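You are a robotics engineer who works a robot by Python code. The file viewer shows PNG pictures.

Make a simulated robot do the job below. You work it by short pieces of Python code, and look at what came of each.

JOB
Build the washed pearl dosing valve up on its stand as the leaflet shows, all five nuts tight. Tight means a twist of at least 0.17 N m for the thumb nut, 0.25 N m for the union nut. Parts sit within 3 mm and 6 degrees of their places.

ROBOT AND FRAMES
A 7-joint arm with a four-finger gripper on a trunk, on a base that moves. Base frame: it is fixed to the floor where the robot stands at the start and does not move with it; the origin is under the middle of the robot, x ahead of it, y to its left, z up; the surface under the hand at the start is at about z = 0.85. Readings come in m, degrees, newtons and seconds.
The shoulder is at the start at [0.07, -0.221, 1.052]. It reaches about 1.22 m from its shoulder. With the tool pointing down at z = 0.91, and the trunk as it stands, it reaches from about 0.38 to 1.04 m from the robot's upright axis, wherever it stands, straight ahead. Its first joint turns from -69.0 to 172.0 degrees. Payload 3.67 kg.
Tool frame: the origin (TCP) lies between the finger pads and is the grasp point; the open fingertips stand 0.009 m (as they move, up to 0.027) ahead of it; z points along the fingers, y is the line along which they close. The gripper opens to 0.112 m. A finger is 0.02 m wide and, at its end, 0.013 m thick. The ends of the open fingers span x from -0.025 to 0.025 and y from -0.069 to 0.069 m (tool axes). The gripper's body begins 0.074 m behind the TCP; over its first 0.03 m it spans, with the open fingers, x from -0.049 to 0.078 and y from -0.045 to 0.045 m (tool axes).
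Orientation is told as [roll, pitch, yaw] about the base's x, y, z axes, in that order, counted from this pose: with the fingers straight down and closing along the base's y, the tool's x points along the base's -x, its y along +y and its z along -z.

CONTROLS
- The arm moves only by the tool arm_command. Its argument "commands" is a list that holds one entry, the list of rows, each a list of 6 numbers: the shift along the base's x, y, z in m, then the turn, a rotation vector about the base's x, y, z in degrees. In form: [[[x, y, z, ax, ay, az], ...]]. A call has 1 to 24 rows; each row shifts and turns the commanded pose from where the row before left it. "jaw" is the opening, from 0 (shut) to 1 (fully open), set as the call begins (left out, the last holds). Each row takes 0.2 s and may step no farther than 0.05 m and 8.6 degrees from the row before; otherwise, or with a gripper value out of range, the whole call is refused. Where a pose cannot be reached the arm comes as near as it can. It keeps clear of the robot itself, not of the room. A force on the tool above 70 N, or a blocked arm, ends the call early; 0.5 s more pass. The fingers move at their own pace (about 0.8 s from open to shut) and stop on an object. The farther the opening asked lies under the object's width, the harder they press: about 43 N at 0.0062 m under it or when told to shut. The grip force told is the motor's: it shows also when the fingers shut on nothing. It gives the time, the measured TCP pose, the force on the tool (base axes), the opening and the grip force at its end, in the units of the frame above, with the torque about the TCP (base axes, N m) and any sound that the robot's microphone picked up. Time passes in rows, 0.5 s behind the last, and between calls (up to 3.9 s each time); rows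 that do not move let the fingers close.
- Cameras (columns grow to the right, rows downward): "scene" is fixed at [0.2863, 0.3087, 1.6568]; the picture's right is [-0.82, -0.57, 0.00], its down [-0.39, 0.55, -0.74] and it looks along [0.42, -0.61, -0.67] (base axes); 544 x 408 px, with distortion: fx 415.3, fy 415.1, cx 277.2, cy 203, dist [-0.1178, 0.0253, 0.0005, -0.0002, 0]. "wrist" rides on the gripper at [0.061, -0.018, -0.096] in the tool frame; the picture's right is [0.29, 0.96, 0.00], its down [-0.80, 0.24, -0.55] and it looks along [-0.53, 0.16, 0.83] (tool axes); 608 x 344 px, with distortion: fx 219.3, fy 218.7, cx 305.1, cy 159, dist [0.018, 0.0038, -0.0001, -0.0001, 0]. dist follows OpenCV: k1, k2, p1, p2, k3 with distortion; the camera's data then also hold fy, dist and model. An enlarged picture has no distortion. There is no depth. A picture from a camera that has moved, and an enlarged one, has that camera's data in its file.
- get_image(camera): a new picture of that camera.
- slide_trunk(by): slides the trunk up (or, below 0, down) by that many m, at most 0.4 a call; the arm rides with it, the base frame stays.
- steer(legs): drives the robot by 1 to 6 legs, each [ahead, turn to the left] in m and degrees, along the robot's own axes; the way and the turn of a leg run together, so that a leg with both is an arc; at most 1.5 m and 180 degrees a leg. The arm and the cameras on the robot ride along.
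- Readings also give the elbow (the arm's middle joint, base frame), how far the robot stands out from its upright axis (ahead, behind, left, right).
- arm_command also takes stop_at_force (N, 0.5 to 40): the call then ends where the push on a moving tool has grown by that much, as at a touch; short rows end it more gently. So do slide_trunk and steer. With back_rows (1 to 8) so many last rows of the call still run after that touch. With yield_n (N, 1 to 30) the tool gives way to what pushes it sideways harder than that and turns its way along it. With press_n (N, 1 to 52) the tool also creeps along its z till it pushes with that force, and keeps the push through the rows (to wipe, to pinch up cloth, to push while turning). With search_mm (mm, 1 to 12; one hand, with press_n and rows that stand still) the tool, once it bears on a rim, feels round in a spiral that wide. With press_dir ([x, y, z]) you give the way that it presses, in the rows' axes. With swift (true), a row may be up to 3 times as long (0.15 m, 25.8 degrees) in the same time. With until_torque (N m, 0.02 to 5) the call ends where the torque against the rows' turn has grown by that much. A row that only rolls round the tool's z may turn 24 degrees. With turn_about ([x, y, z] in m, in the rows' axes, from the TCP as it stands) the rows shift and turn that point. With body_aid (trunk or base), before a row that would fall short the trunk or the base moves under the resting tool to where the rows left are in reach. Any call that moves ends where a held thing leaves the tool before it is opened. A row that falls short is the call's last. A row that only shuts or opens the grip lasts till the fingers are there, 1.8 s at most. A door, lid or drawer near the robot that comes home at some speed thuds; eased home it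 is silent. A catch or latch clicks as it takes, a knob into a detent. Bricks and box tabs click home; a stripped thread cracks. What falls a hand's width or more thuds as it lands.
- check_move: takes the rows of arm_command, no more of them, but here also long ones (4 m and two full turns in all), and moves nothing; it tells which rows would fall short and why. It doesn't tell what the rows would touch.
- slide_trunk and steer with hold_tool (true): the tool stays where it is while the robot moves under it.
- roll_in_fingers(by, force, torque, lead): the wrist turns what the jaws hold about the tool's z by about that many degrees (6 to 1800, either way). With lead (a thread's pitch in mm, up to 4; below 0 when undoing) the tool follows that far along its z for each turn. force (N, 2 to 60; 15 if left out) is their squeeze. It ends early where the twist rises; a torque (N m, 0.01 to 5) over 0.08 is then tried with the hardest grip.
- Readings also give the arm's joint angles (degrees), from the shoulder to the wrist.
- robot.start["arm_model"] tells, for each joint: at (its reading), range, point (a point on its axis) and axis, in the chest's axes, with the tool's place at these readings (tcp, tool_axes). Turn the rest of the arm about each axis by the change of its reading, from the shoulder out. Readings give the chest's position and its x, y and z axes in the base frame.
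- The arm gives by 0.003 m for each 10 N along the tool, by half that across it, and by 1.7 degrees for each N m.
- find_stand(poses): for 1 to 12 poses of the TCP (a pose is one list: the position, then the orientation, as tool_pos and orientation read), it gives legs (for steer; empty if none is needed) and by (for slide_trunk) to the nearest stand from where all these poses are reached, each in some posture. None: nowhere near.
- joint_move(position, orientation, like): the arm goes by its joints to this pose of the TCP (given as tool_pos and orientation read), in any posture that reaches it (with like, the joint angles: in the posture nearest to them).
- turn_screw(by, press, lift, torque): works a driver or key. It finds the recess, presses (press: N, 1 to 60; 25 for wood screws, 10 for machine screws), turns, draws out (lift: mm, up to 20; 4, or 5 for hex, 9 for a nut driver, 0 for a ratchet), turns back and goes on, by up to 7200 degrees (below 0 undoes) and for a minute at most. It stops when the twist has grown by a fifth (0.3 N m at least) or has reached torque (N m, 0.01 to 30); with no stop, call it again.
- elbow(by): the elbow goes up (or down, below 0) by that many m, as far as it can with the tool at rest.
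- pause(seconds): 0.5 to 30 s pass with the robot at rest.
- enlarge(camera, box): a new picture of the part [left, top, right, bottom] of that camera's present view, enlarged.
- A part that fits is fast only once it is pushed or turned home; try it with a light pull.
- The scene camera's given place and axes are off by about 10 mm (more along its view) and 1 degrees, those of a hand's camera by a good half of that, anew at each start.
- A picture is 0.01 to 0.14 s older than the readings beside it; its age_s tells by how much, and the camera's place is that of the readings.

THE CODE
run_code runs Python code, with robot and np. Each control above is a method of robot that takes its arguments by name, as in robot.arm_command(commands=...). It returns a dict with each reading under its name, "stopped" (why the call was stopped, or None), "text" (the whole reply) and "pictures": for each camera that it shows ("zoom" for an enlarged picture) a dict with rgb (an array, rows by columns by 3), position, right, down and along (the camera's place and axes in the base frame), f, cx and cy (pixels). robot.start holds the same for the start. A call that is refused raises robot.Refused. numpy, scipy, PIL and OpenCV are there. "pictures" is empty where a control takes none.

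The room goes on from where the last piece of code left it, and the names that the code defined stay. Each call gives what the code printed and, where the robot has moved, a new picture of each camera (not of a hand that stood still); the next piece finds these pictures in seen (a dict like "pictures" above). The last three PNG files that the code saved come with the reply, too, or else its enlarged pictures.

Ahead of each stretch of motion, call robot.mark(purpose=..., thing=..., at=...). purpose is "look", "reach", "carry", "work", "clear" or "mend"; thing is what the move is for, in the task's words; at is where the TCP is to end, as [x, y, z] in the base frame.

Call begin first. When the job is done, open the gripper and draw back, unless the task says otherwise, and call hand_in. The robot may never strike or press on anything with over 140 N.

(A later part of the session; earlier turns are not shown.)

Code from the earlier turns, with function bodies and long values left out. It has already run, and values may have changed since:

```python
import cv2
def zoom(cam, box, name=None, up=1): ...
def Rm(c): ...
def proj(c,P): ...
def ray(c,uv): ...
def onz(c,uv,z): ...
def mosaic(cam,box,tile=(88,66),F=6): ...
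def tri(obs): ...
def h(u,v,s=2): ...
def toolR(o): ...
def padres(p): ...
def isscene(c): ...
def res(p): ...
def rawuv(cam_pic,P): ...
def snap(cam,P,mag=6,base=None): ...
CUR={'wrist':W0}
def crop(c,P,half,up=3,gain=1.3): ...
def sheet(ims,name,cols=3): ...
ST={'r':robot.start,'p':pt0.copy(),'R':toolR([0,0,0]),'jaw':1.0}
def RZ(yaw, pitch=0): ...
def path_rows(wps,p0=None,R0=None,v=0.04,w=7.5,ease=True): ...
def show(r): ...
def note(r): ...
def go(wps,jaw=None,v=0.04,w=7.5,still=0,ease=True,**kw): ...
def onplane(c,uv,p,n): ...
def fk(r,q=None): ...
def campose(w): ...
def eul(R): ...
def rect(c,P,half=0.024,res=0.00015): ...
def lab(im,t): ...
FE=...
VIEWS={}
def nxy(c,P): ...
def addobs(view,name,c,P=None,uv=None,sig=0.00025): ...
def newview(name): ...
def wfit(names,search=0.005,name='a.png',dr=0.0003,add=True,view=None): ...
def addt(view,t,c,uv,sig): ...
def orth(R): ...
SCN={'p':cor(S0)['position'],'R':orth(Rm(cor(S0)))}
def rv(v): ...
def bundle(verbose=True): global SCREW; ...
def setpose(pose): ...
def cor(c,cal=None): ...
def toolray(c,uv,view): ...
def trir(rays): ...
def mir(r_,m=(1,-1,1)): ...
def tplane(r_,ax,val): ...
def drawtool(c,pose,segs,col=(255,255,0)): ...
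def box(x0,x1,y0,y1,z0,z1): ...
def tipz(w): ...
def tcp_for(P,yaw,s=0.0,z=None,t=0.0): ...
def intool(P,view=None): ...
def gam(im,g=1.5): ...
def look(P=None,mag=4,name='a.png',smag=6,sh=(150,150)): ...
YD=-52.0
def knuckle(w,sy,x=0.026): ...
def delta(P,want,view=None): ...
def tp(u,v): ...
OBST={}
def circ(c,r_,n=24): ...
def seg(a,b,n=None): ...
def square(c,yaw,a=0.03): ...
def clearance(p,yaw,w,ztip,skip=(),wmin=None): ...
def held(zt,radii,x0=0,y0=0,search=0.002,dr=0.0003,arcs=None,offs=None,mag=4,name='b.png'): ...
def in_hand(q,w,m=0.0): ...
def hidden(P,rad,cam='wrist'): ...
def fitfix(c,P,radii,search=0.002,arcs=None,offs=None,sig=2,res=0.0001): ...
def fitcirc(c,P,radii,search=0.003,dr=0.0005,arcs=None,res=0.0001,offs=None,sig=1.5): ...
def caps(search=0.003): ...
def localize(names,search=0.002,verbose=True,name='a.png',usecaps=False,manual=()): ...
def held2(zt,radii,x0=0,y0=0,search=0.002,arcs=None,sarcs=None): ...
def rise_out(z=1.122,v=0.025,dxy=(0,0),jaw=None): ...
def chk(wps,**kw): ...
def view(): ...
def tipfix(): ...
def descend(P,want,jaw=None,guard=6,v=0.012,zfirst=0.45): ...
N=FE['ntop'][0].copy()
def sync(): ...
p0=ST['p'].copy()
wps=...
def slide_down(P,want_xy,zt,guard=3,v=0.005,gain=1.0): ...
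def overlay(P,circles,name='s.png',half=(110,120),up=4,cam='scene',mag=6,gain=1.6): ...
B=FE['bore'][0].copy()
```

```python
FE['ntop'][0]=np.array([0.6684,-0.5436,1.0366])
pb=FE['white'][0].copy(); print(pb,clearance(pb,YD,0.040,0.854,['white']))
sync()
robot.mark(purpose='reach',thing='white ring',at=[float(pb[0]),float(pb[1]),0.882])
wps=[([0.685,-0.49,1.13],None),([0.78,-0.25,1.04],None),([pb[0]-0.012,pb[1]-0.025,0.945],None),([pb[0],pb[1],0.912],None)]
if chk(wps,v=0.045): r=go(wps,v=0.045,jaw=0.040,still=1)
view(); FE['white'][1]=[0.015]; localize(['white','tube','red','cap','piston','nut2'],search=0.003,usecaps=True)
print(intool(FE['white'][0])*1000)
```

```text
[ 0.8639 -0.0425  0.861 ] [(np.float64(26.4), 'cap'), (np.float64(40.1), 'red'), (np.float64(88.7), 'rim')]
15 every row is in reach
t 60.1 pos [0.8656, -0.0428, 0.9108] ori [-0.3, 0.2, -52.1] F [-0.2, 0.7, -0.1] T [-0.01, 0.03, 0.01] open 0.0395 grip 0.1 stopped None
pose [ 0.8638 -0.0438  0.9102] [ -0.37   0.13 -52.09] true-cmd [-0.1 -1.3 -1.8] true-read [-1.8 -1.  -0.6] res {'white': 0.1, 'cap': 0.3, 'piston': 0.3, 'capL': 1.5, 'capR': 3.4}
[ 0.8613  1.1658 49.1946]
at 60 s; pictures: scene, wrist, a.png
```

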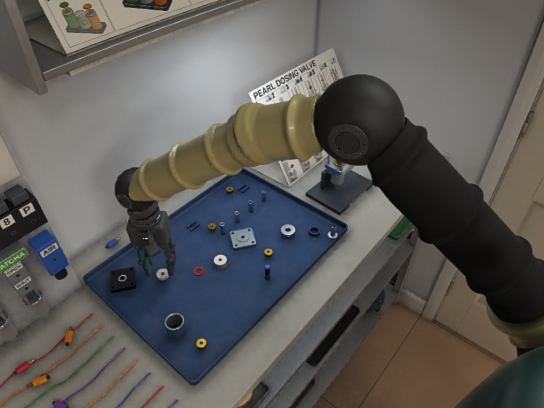

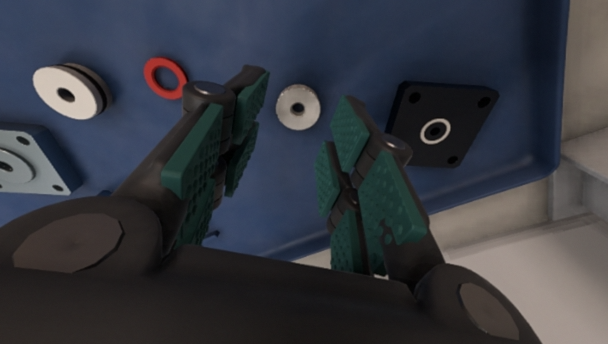

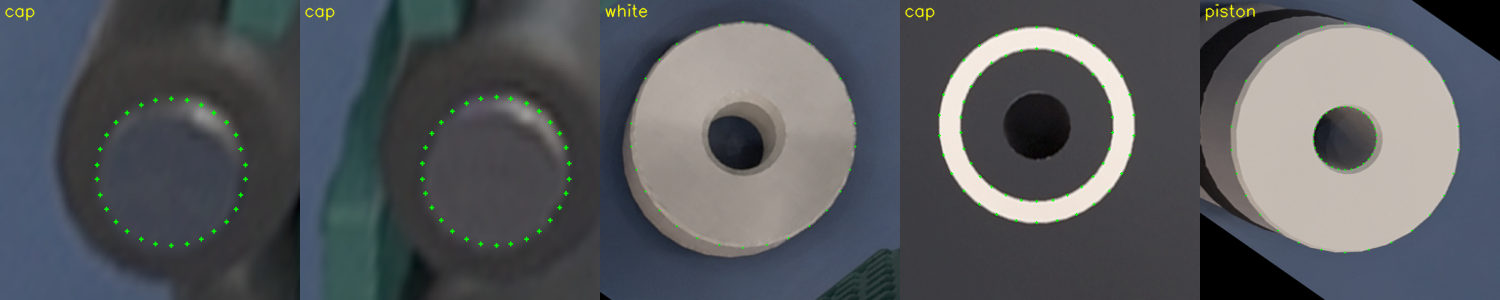

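```python
tob,_=caps(); p,R=VIEWS[CUR['name']]['pose']
print([ (tplane((R.T@(SCN['p']-p),R.T@(SCN['R'].T@np.r_[xy,1])),0,0.026)-t)*1000 for t,xy in tob])
r=descend(FE['white'][0],[0,0,0.0218],jaw=0.037)
r=go([(ST['p'],None)],jaw=0.0262,still=1)
view(); H=held(0.0218,[0.0148,0.0055],dr=0.0003)
assert r['gripper_force']>4 and abs(H[0])<0.0015
del OBST['white']
N=FE['ntop'][0].copy(); sync()
robot.mark(purpose='carry',thing='white ring',at=[float(N[0]),float(N[1]),1.01])
p0=ST['p'].copy()
wps=[(p0+[0,0,0.035],None),(p0+[-0.015,-0.04,0.085],None),([0.74,-0.35,1.10],None),([0.68,-0.495,1.136],None),([N[0],N[1],1.132],None),([N[0],N[1],1.116],None)]
if chk(wps,v=0.042): r=go(wps,v=0.042,still=1)
view(); localize(['rodB','ntop','sp1','sp2','sp3','nut1','nut2'],usecaps=True)
H=held2(0.0218,[0.0148,0.0055])
for k in ['ntop','rodA','rodD']: print(k,intool(FE[k][0])*1000)
```

```text
[array([0.    , 0.4435, 0.0941]), array([ 0.    , -1.0732,  0.1272])]
shift [  0.2119   1.3351 -27.3996]
t 61.5 pos [0.8632, -0.0425, 0.885] ori [-0.3, 0.2, -52.1] F [0.0, 0.5, 0.2] T [0.0, 0.02, 0.02] open 0.0367 grip 0.1 stopped None
t 62.3 pos [0.8636, -0.0415, 0.8854] ori [-0.3, 0.2, -52.1] F [-0.2, -0.4, -1.1] T [0.0, 0.04, -0.02] open 0.0281 grip 6.6 stopped None
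held at [ 0.5181 -0.3686 21.8   ] [14.5421  5.411 ]
17 every row is in reach
t 66.4 pos [0.6671, -0.5439, 1.1165] ori [-0.3, 0.2, -52.1] F [0.4, 0.2, 0.5] T [0.0, -0.02, -0.02] open 0.0281 grip 7.5 stopped None
pose [ 0.668  -0.5442  1.1163] [ -0.2    0.15 -52.06] true-cmd [-0.4 -0.6  0.3] true-read [ 0.9 -0.3 -0.2] res {'rodB': 0.3, 'ntop': 0.8, 'sp1': 0.5, 'sp2': 0.1, 'sp3': 0.5, 'nut1': 0.5, 'nut2': 0.2, 'capL': 0.5, 'capR': 0.8}
held: wrist [ 0.338  -0.2823 21.8019] scene [ 2.9468  0.812  21.805 ] both [-0.7786 -0.0877 24.1592] [0.0043 0.0043]
ntop [-0.025   0.9539 79.7239]
rodA [ 0.7803 31.4131 35.1635]
rodD [  0.718  -30.9127  35.2919]
at 66 s; pictures: scene, wrist, a.png, b.png
```

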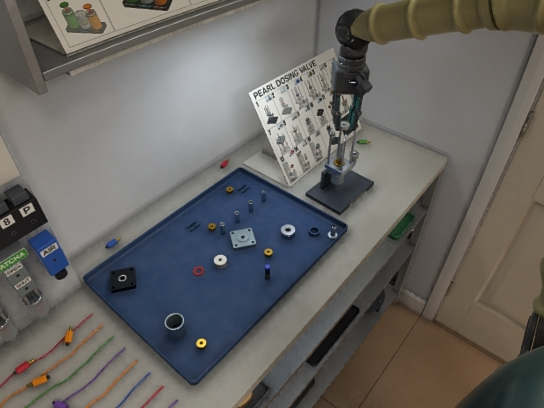

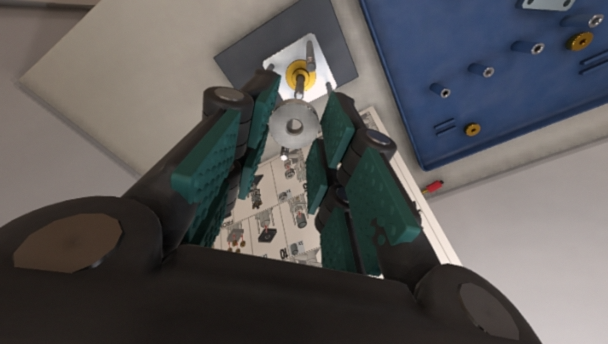

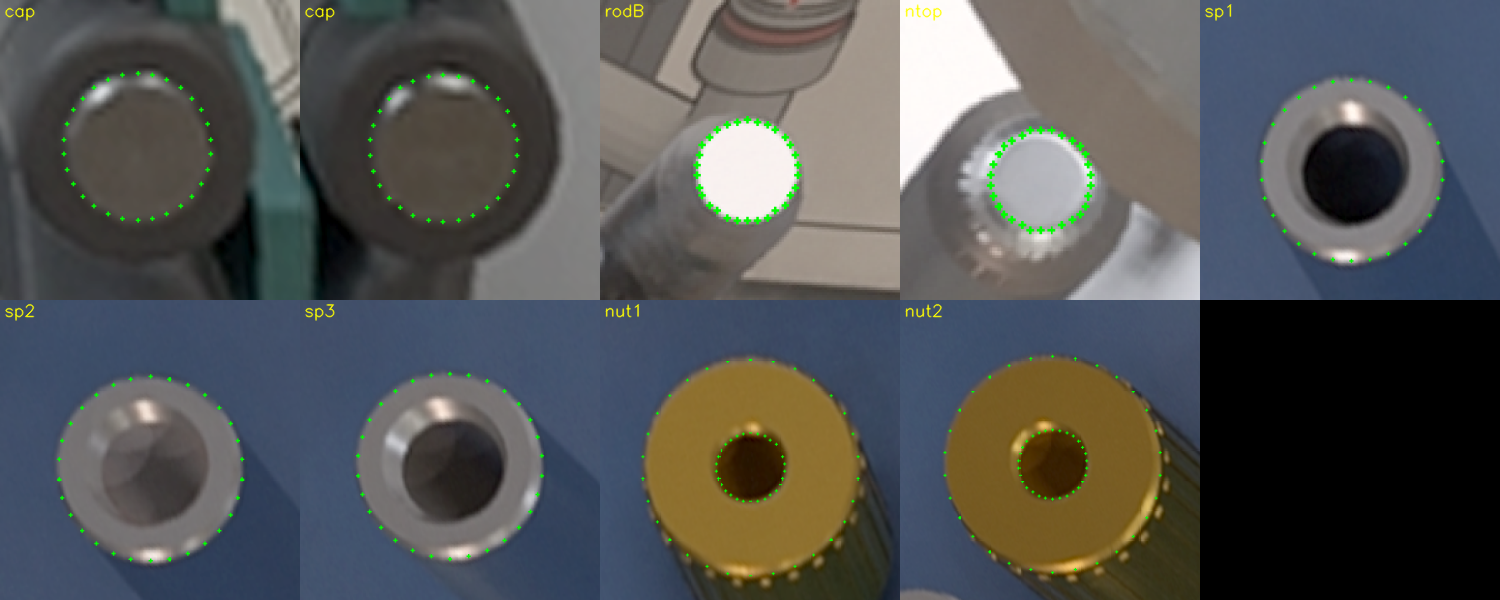

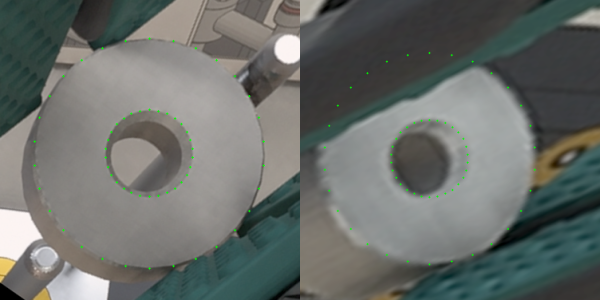

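```python
def knuckle(w,sy,x=0.026): return (x,sy*(w/2+0.013),tipz(w)-0.049)
r=slide_down(FE['ntop'][0],(-0.0002,0),1.008,v=0.0051)
view(); localize(['sp1','sp2','nut1'],usecaps=True,name=None)
for k in ['bore','rodA','rodD']: print(k,intool(FE[k][0])*1000)
wc,sc=look(FE['bore'][0]+[0,0,0.02],mag=3,smag=6,sh=(150,150))
```

```text
shift [0.6447 0.7245 0.    ]
t 71.5 pos [0.6685, -0.5421, 1.0131] ori [-0.3, 0.2, -52.1] F [-0.4, -0.1, 0.3] T [-0.04, 0.03, 0.02] open 0.0281 grip 7.9 stopped stopped in row 23: the force on the tool changed by as much as was asked; the commanded pose now lies on the row's line, as far along as the tool got
pose [ 0.669  -0.5421  1.0137] [ -0.21   0.16 -52.11] true-cmd [ 0.5 -0.   0.6] true-read [ 0.5 -0.   0.6] res {'sp1': 0.2, 'sp2': 0.2, 'nut1': 0.3, 'capL': 0.5, 'capR': 0.3}
bore [-0.3421 -1.79   46.8298]
rodA [  0.0848  28.9633 -67.5045]
rodD [ -0.0225 -33.3625 -67.3635]
at 71 s; pictures: scene, wrist, w.png, s.png
```

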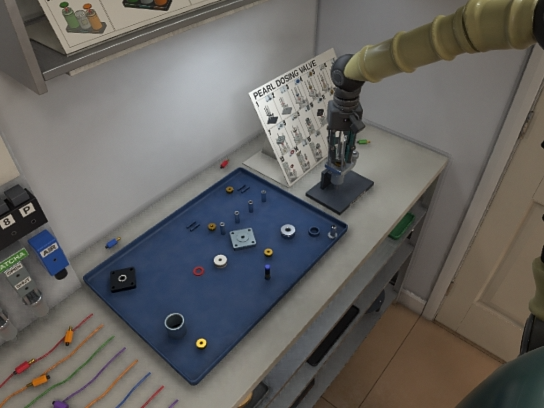

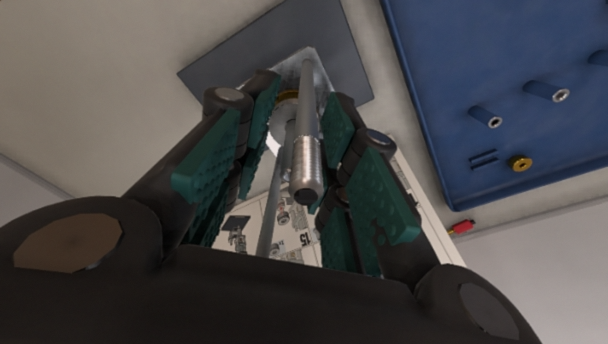

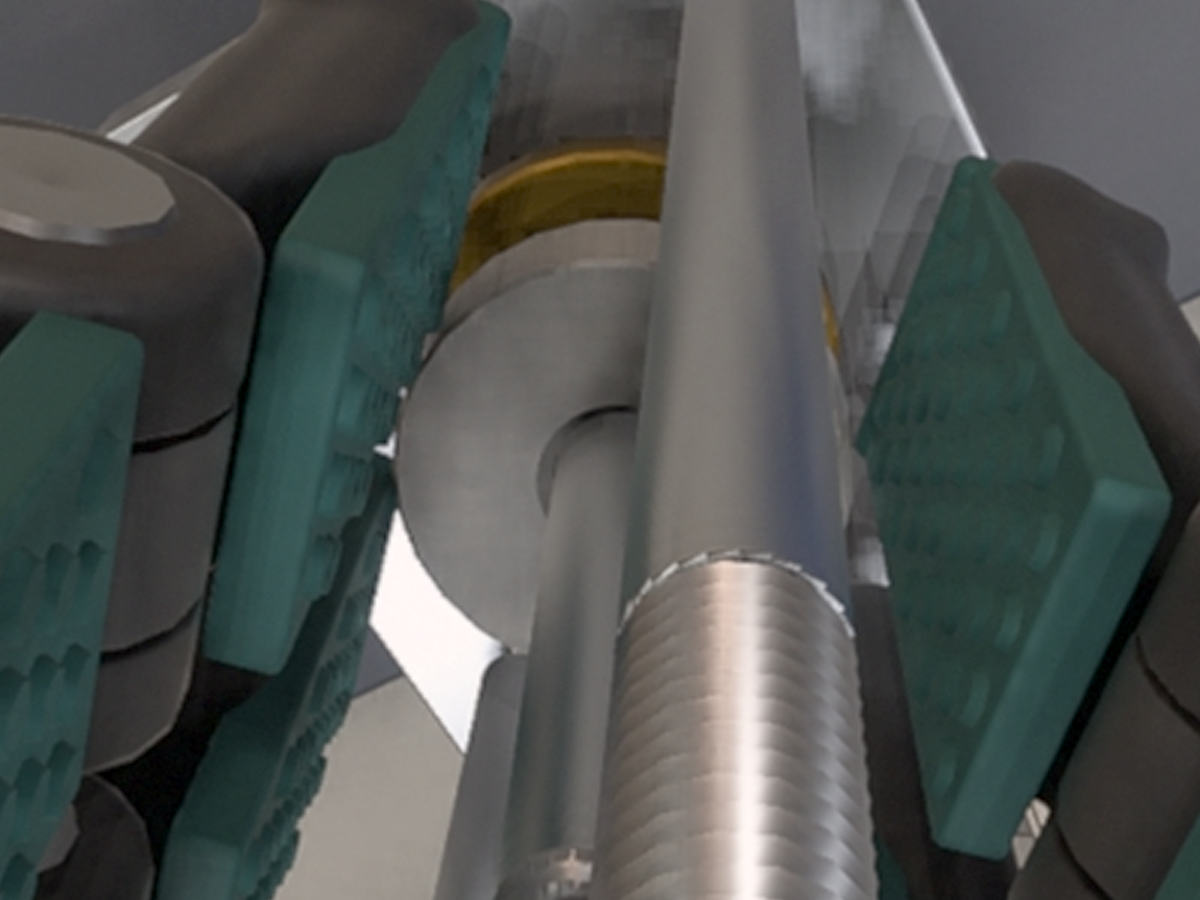

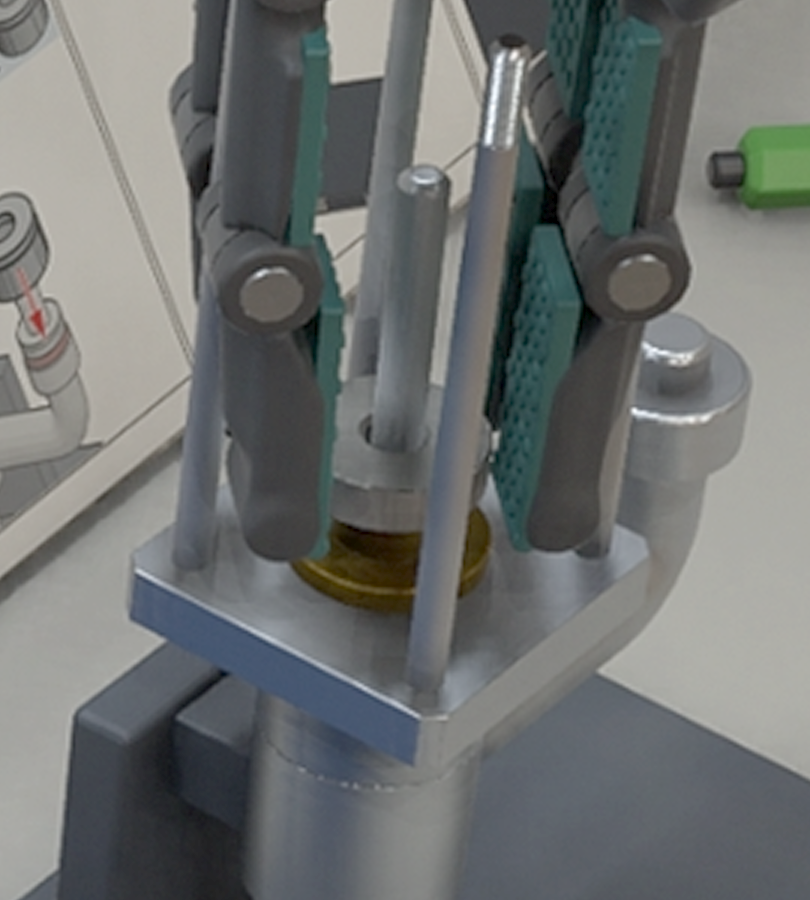

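```python
robot.mark(purpose='clear',thing='white ring',at=[0.668,-0.543,1.122])
sync()
r=go([(ST['p'],None)],jaw=0.035)
r=rise_out(dxy=(-0.0006,-0.0008))
view(); localize(['rodB','sp1','sp2','sp3','nut1','nut2'],usecaps=True,name=None); NT=tipfix()
c=overlay(B+[0,0,0.012],[(B,0.016,B[2]+0.004),(B,0.015,B[2]+0.014),(B,0.015,B[2]+0.021)],half=(100,90))
pb=FE['sp1'][0].copy(); print(pb,clearance(pb,YD,0.022,0.877,['sp1']))
sync()
robot.mark(purpose='reach',thing='spacer',at=[float(pb[0]),float(pb[1]),0.904])
wps=[([0.69,-0.495,1.125],None),([0.765,-0.42,1.05],None),([pb[0]-0.008,pb[1],0.965],None),([pb[0],pb[1],0.932],None)]
if chk(wps,v=0.04): r=go(wps,v=0.04,jaw=0.022,still=1)
view(); localize(['sp1','sp2','sp3','union','nut1','nut2','plate'],search=0.003,usecaps=True)
print(intool(FE['sp1'][0])*1000)
```

```text
t 72.0 pos [0.6704, -0.5426, 1.0136] ori [-0.3, 0.2, -52.1] F [0.0, -0.3, 0.6] T [0.01, -0.01, 0.0] open 0.0341 grip 0.1 stopped None
t 73.6 pos [0.6673, -0.543, 1.1227] ori [-0.3, 0.2, -52.1] F [-0.8, -0.2, 0.0] T [0.01, 0.06, -0.03] open 0.0341 grip 0.0 stopped None
pose [ 0.6675 -0.5434  1.1227] [ -0.24   0.16 -52.07] true-cmd [-0.9 -0.5  0.7] true-read [ 0.2 -0.4 -0. ] res {'rodB': 0.3, 'sp1': 0.5, 'sp2': 0.1, 'sp3': 0.6, 'nut1': 0.4, 'nut2': 0.4, 'capL': 1.0, 'capR': 0.8}
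tip [ 0.6684 -0.5437  1.0366] moved [-0.0434 -0.085   0.    ] from bore [ 0.7647 -0.2049 69.7648]
[ 0.8212 -0.3984  0.8888] [(np.float64(13.1), 'sp2'), (np.float64(67.9), 'sp3'), (np.float64(123.1), 'sp4')]
9 every row is in reach
t 76.0 pos [0.8228, -0.3971, 0.9328] ori [-0.1, 0.0, -52.1] F [-0.9, 0.5, -0.2] T [0.0, 0.01, -0.03] open 0.0217 grip 0.1 stopped None
pose [ 0.8229 -0.3971  0.9334] [ -0.09  -0.02 -52.07] true-cmd [1.8 1.2 1.4] true-read [ 0.1 -0.   0.6] res {'sp1': 0.8, 'sp2': 1.1, 'sp3': 0.4, 'capL': 0.2, 'capR': 0.5}
[ 0.1271 -2.1053 44.5507]
at 76 s; pictures: scene, wrist, b.png, s.png, a.png
```

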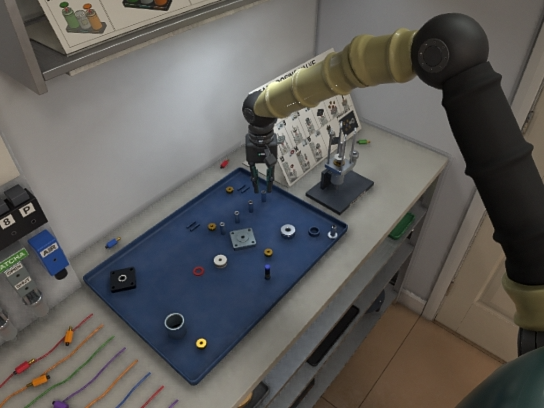

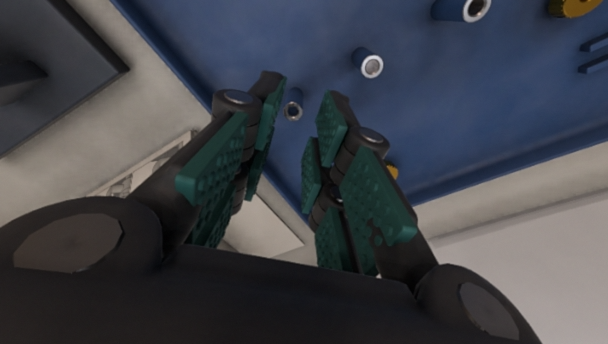

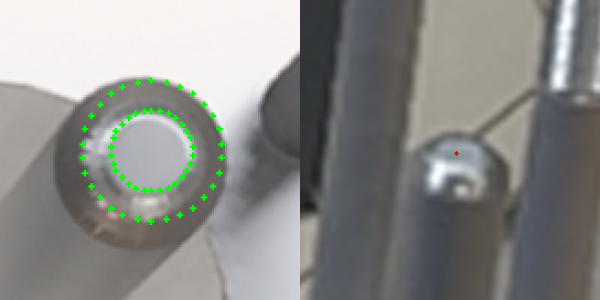

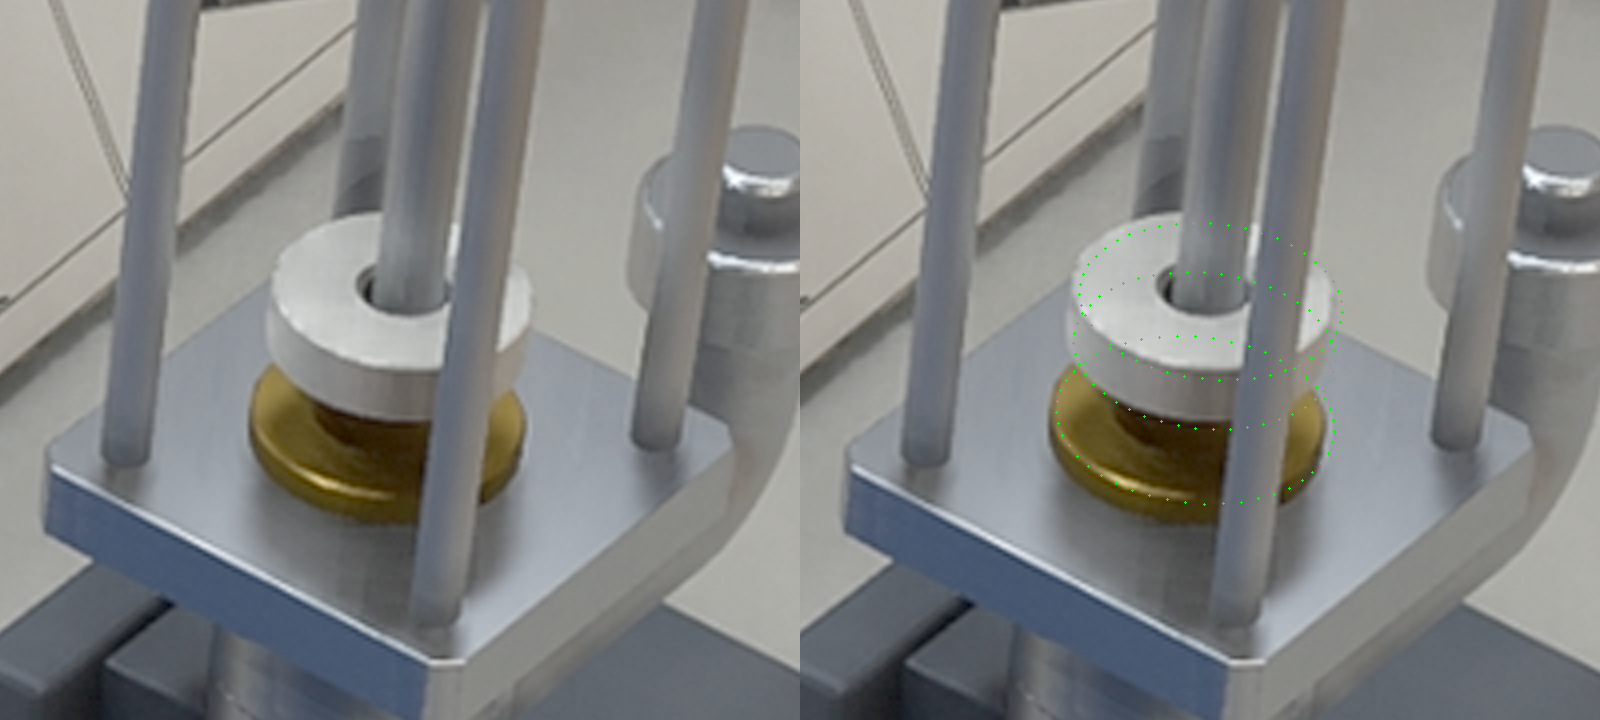

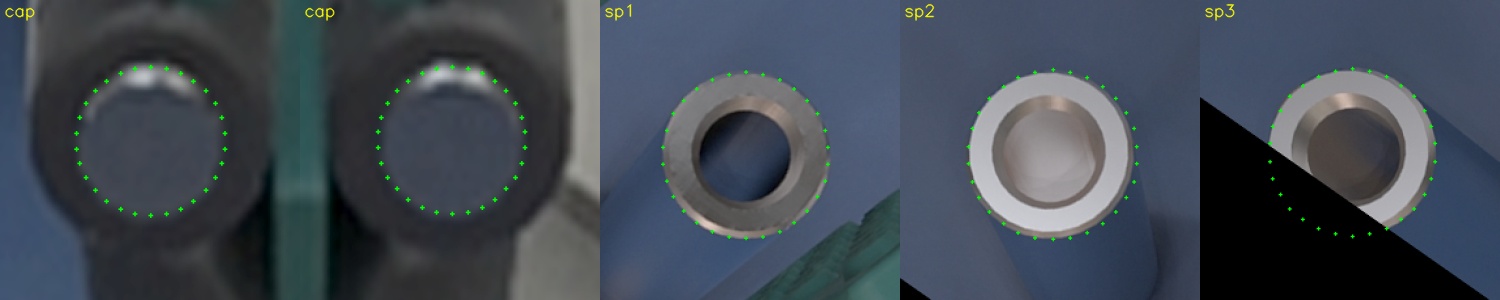

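```python
r=descend(FE['sp1'][0],[0,0,0.0164],jaw=0.0185)
r=go([(ST['p'],None)],jaw=0.0052,still=1)
view(); H=held(0.0164,[0.0062,0.0044],dr=0.0003); wc,sc=look(None,mag=4)
```

```text
shift [ -1.7663  -1.228  -28.1475]
t 77.0 pos [0.8205, -0.3998, 0.9039] ori [-0.2, 0.1, -52.1] F [-0.8, -0.2, 0.0] T [-0.03, 0.0, -0.03] open 0.0184 grip 0.0 stopped None
t 77.8 pos [0.8205, -0.3999, 0.9038] ori [0.0, 0.0, -52.1] F [2.3, 0.2, -0.1] T [0.03, -0.08, -0.02] open 0.0067 grip 6.0 stopped None
held at [-1.1669 -0.0906 16.4   ] [6.2831 4.505 ]
at 78 s; pictures: scene, wrist, b.png, w.png, s.png
```

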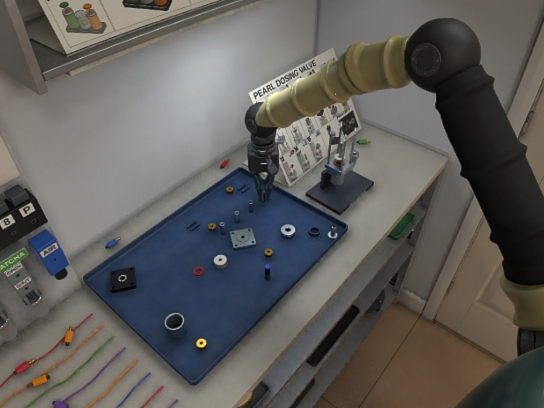

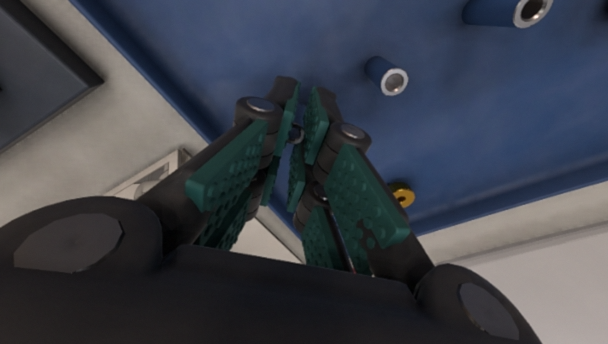

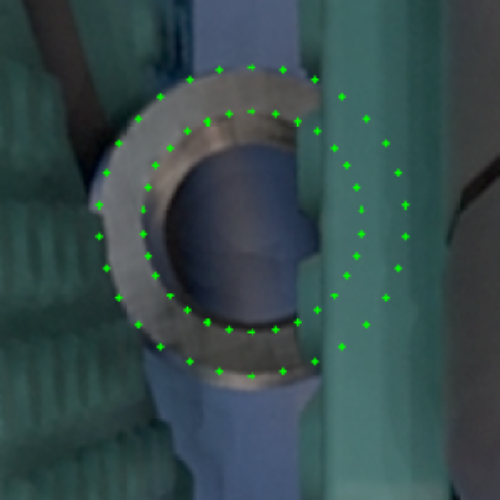

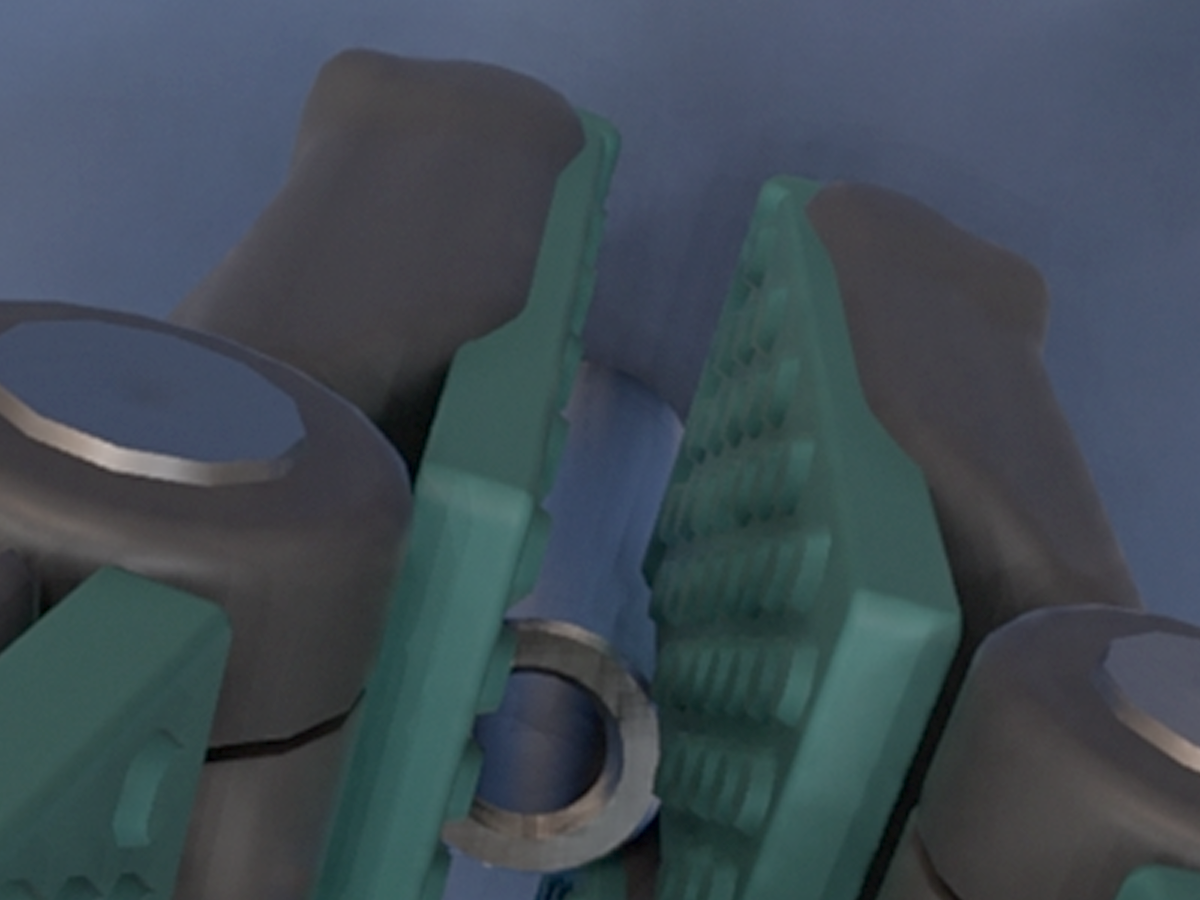

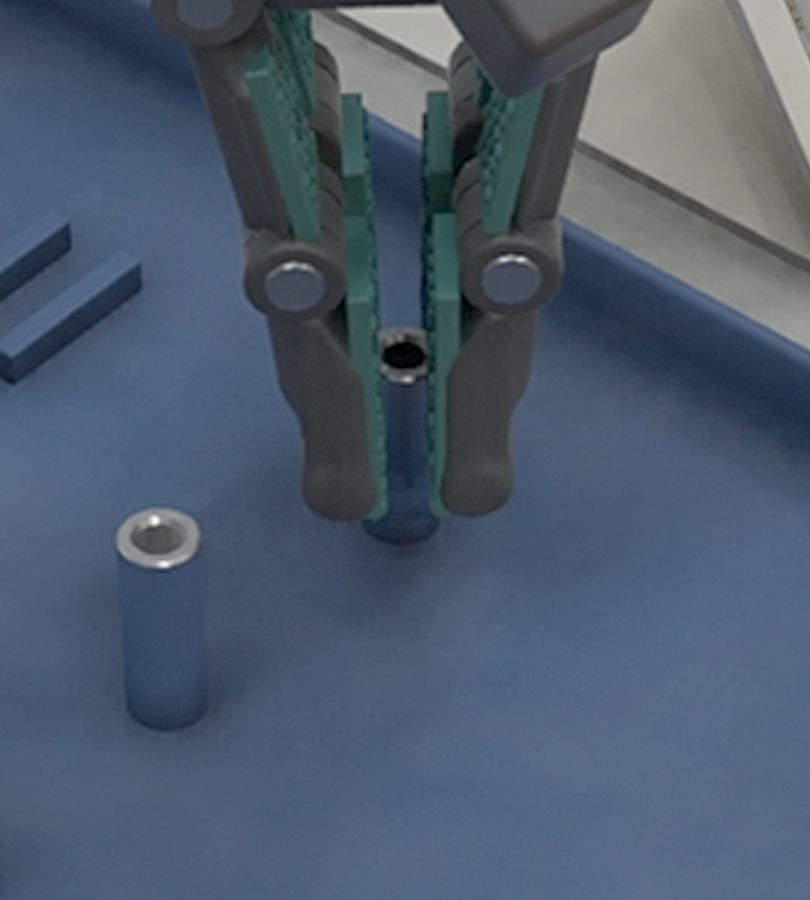

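```python
del OBST['sp1']
LM=['rodA','rodB','rodC','rodD','port','ntop','sp2','sp3','sp4','nut1','nut2','plate','union']
def carry_spacer(rod):
    N=FE[rod][0].copy(); sync()
    robot.mark(purpose='carry',thing='spacer',at=[float(N[0]),float(N[1]),1.016])
    p0=ST['p'].copy(); u=np.r_[(p0-N)[:2],0]; u/=np.linalg.norm(u)
    wps=[(p0+[0,0,0.05],None),(p0-0.03*u+[0,0,0.12],None),(np.r_[N[:2],1.14]+0.10*u,None),(np.r_[N[:2],1.155]+0.045*u,None),([N[0],N[1],1.152],None),([N[0],N[1],1.137],None)]
    assert chk(wps,v=0.038); r=go(wps,v=0.038,still=1)
    view(); localize([k for k in LM if k!=rod and (k in OBST or k[:3] in('rod','por','nto'))],usecaps=True)
    print(rod,intool(FE[rod][0])*1000)
    return r
r=carry_spacer('rodB')
H=held(0.014,[0.0062,0.0044],dr=0.0002,name=None); wc,sc=look(FE['rodB'][0]+[0,0,0.012],mag=4)
```

```text
12 every row is in reach
t 80.8 pos [0.6861, -0.5662, 1.135] ori [-0.1, 0.1, -52.1] F [0.3, -1.4, -0.4] T [0.03, -0.02, 0.02] open 0.0067 grip 5.5 stopped None
pose [ 0.6857 -0.5664  1.1352] [ -0.06   0.02 -52.13] true-cmd [-1.1  1.6 -1.8] true-read [-0.4 -0.2  0.2] res {'rodA': 0.6, 'rodD': 0.8, 'port': 2.0, 'ntop': 2.3, 'sp2': 0.3, 'sp3': 0.5, 'nut1': 0.5, 'nut2': 0.3, 'capL': 0.6, 'capR': 0.6}
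rodB [-1.9157 -0.0441 54.1042]
held at [ 0.0704 -0.2252 14.    ] [6.0869 4.3252]
at 81 s; pictures: scene, wrist, a.png, w.png, s.png
```

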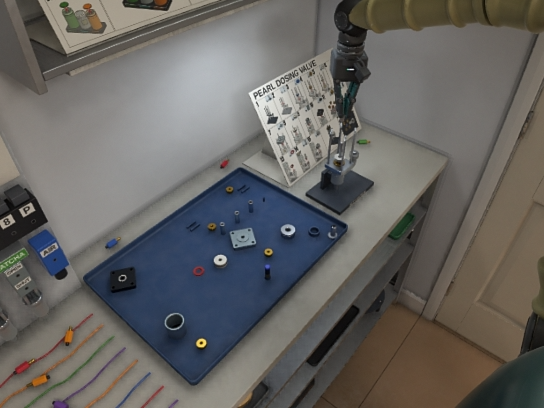

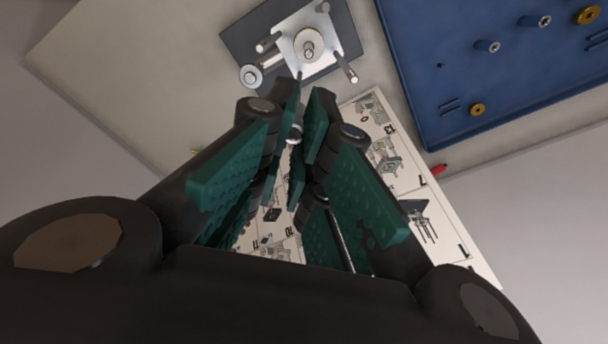

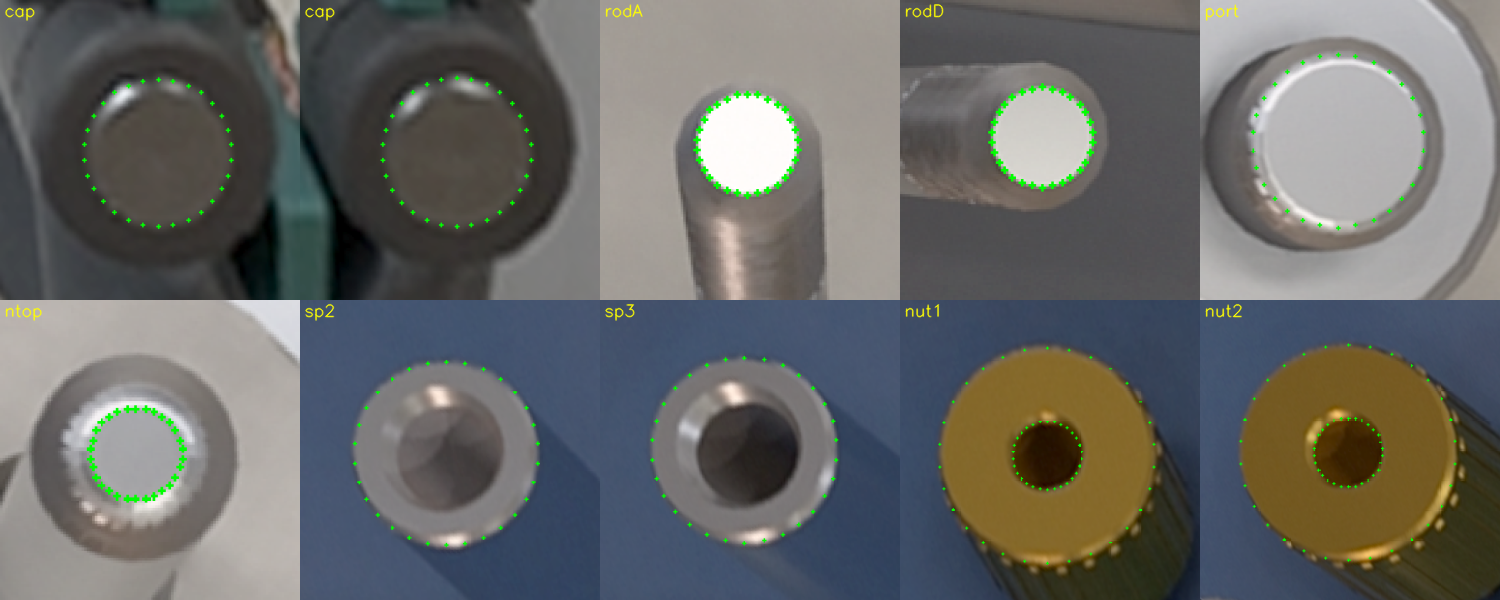

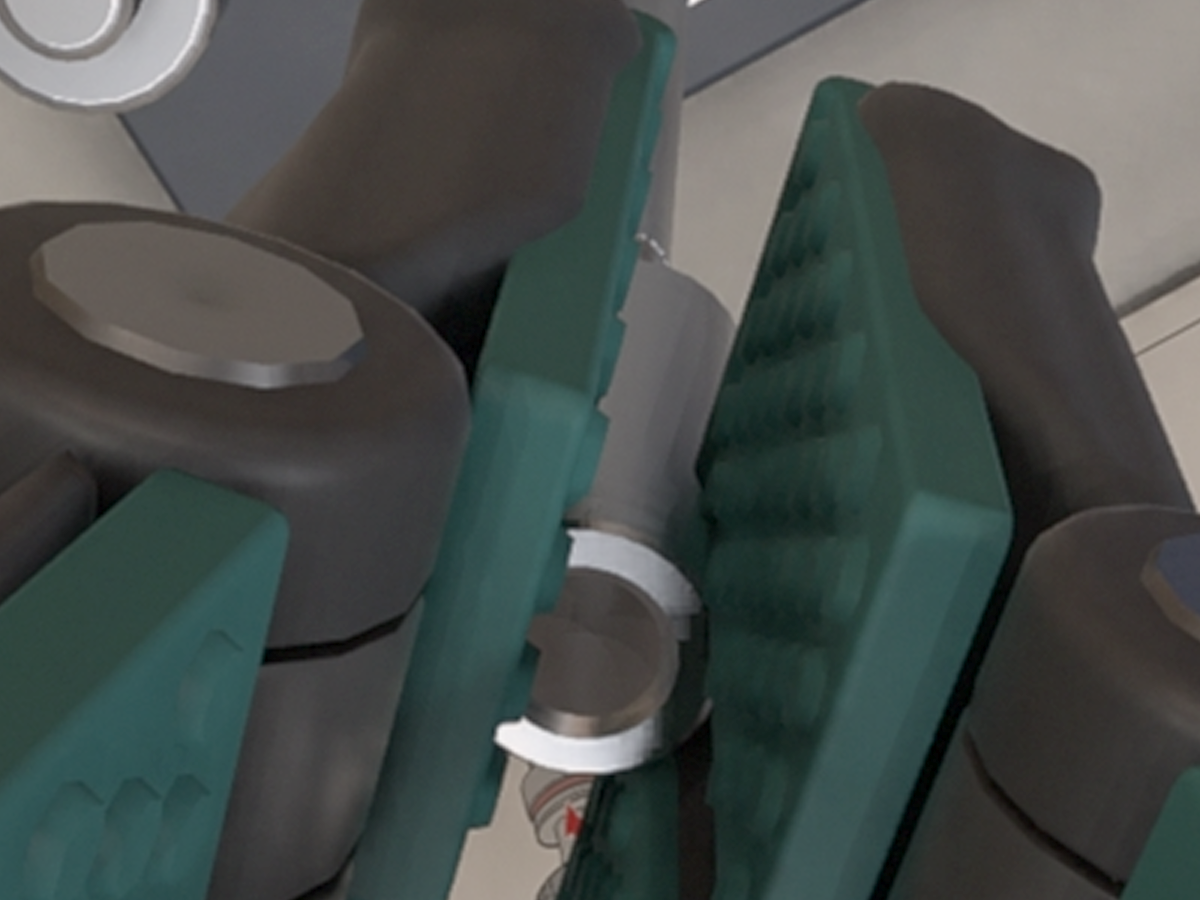

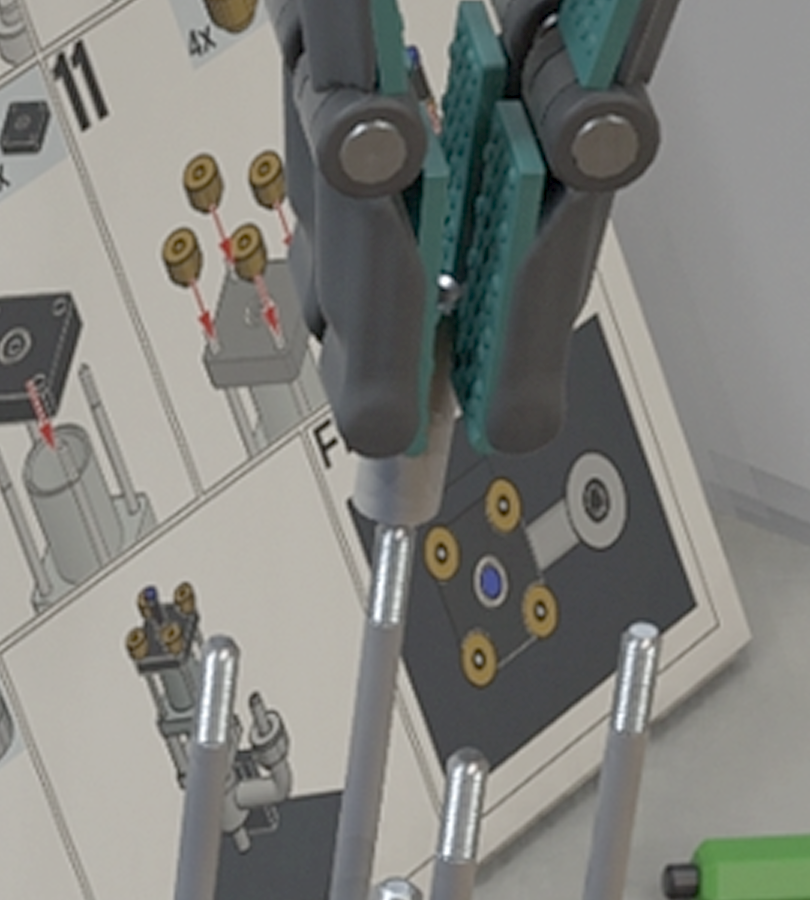

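```python
def ovtool(circles,extra=(),P=None,mag=5,name='a.png'):
    p,R=VIEWS[CUR['name']]['pose']; P=p+R@np.array([0,0,np.mean([c[3] for c in circles])]) if P is None else P
    out=[]; t=np.linspace(0,2*np.pi,40)
    for cam,half,up in(('wrist',170,2.35),('scene',80,5)):
        z=snap(cam,P,mag=mag if cam=='wrist' else 6); c=crop(z,P,half,up=up,gain=1.5); im=c['rgb'].copy()
        for x,y,rad,zz in circles:
            for u in proj(c,p+np.c_[x+rad*np.cos(t),y+rad*np.sin(t),np.full(40,zz)]@R.T): cv2.circle(im,tuple(np.int32(np.round(u))),1,(0,255,0),-1)
        for Q,rad in extra:
            for u in proj(c,Q+np.c_[rad*np.cos(t),rad*np.sin(t),0*t]): cv2.circle(im,tuple(np.int32(np.round(u))),1,(255,0,0),-1)
        out.append(im)
    sheet(out,name,2)
ovtool([(0,0,0.0065,0.0145),(0,0,0.0065,0.0485)],[(FE['rodB'][0],0.002)])
```

```text
at 81 s; pictures: a.png
```

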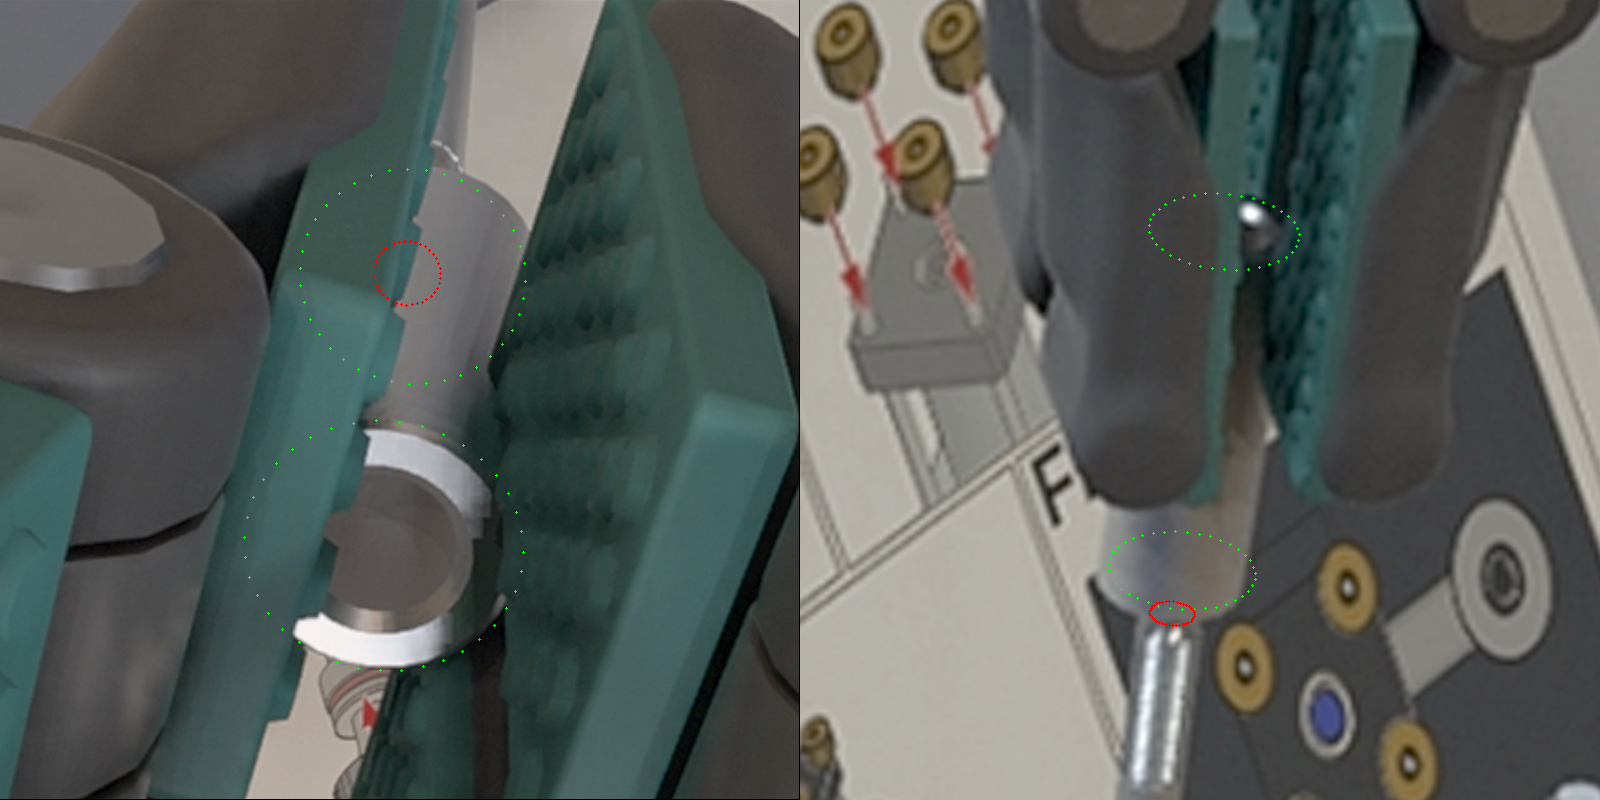

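```python
def thread_on(P,want,z1,z2,guard=3):
    p,R=VIEWS[CUR['name']]['pose']; q=intool(P); d=delta(P,[want[0],want[1],q[2]]); d[2]=0; p0=ST['p'].copy(); print('shift',d*1000)
    rows=[list(map(float,np.r_[d,0,0,0]+[0,0,-0.001,0,0,0]))]+[[0,0,-0.002,0,0,0]]*2+[[0,0,-0.004,0,0,0]]*2
    rest=z2-(p[2]-0.013); n=min(19,int(np.ceil(-rest/0.005))); rows+=[[0,0,float(rest/n),0,0,0]]*n
    r=robot.arm_command(commands=[rows],stop_at_force=guard)
    ST['p']=np.array(r['tool_pos']) if r['stopped'] else p0+d+[0,0,z2-p[2]]
    note(r); show(r); return r
r=thread_on(FE['rodB'][0],(0,0.0005),None,1.014)
view(); localize(['sp2','sp3','nut1','nut2','port'],usecaps=True,name=None)
for k in ['rodB','ntop','rodA','rodD']: print(k,intool(FE[k][0])*1000)
wc,sc=look(None,mag=2,smag=5,sh=(160,190))
```

```text
shift [ 0.7466 -1.8462  0.    ]
t 83.5 pos [0.6863, -0.57, 1.1018] ori [-0.1, 0.3, -52.2] F [-0.9, 1.7, 0.1] T [0.07, 0.04, 0.03] open 0.0067 grip 5.7 stopped stopped in row 10: the force on the tool changed by as much as was asked; the commanded pose now lies on the row's line, as far along as the tool got
pose [ 0.687  -0.5693  1.1021] [ -0.06   0.24 -52.15] true-cmd [0.7 0.7 0.3] true-read [0.7 0.7 0.3] res {'sp2': 0.3, 'sp3': 0.7, 'nut1': 1.0, 'port': 2.3, 'capL': 0.4, 'capR': 0.7}
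rodB [ 1.1421  0.5913 21.0155]
ntop [31.4388  1.0975 65.5946]
rodA [32.3593 31.6676 21.1125]
rodD [ 32.2031 -30.6581  21.0835]
at 83 s; pictures: scene, wrist, w.png, s.png
```

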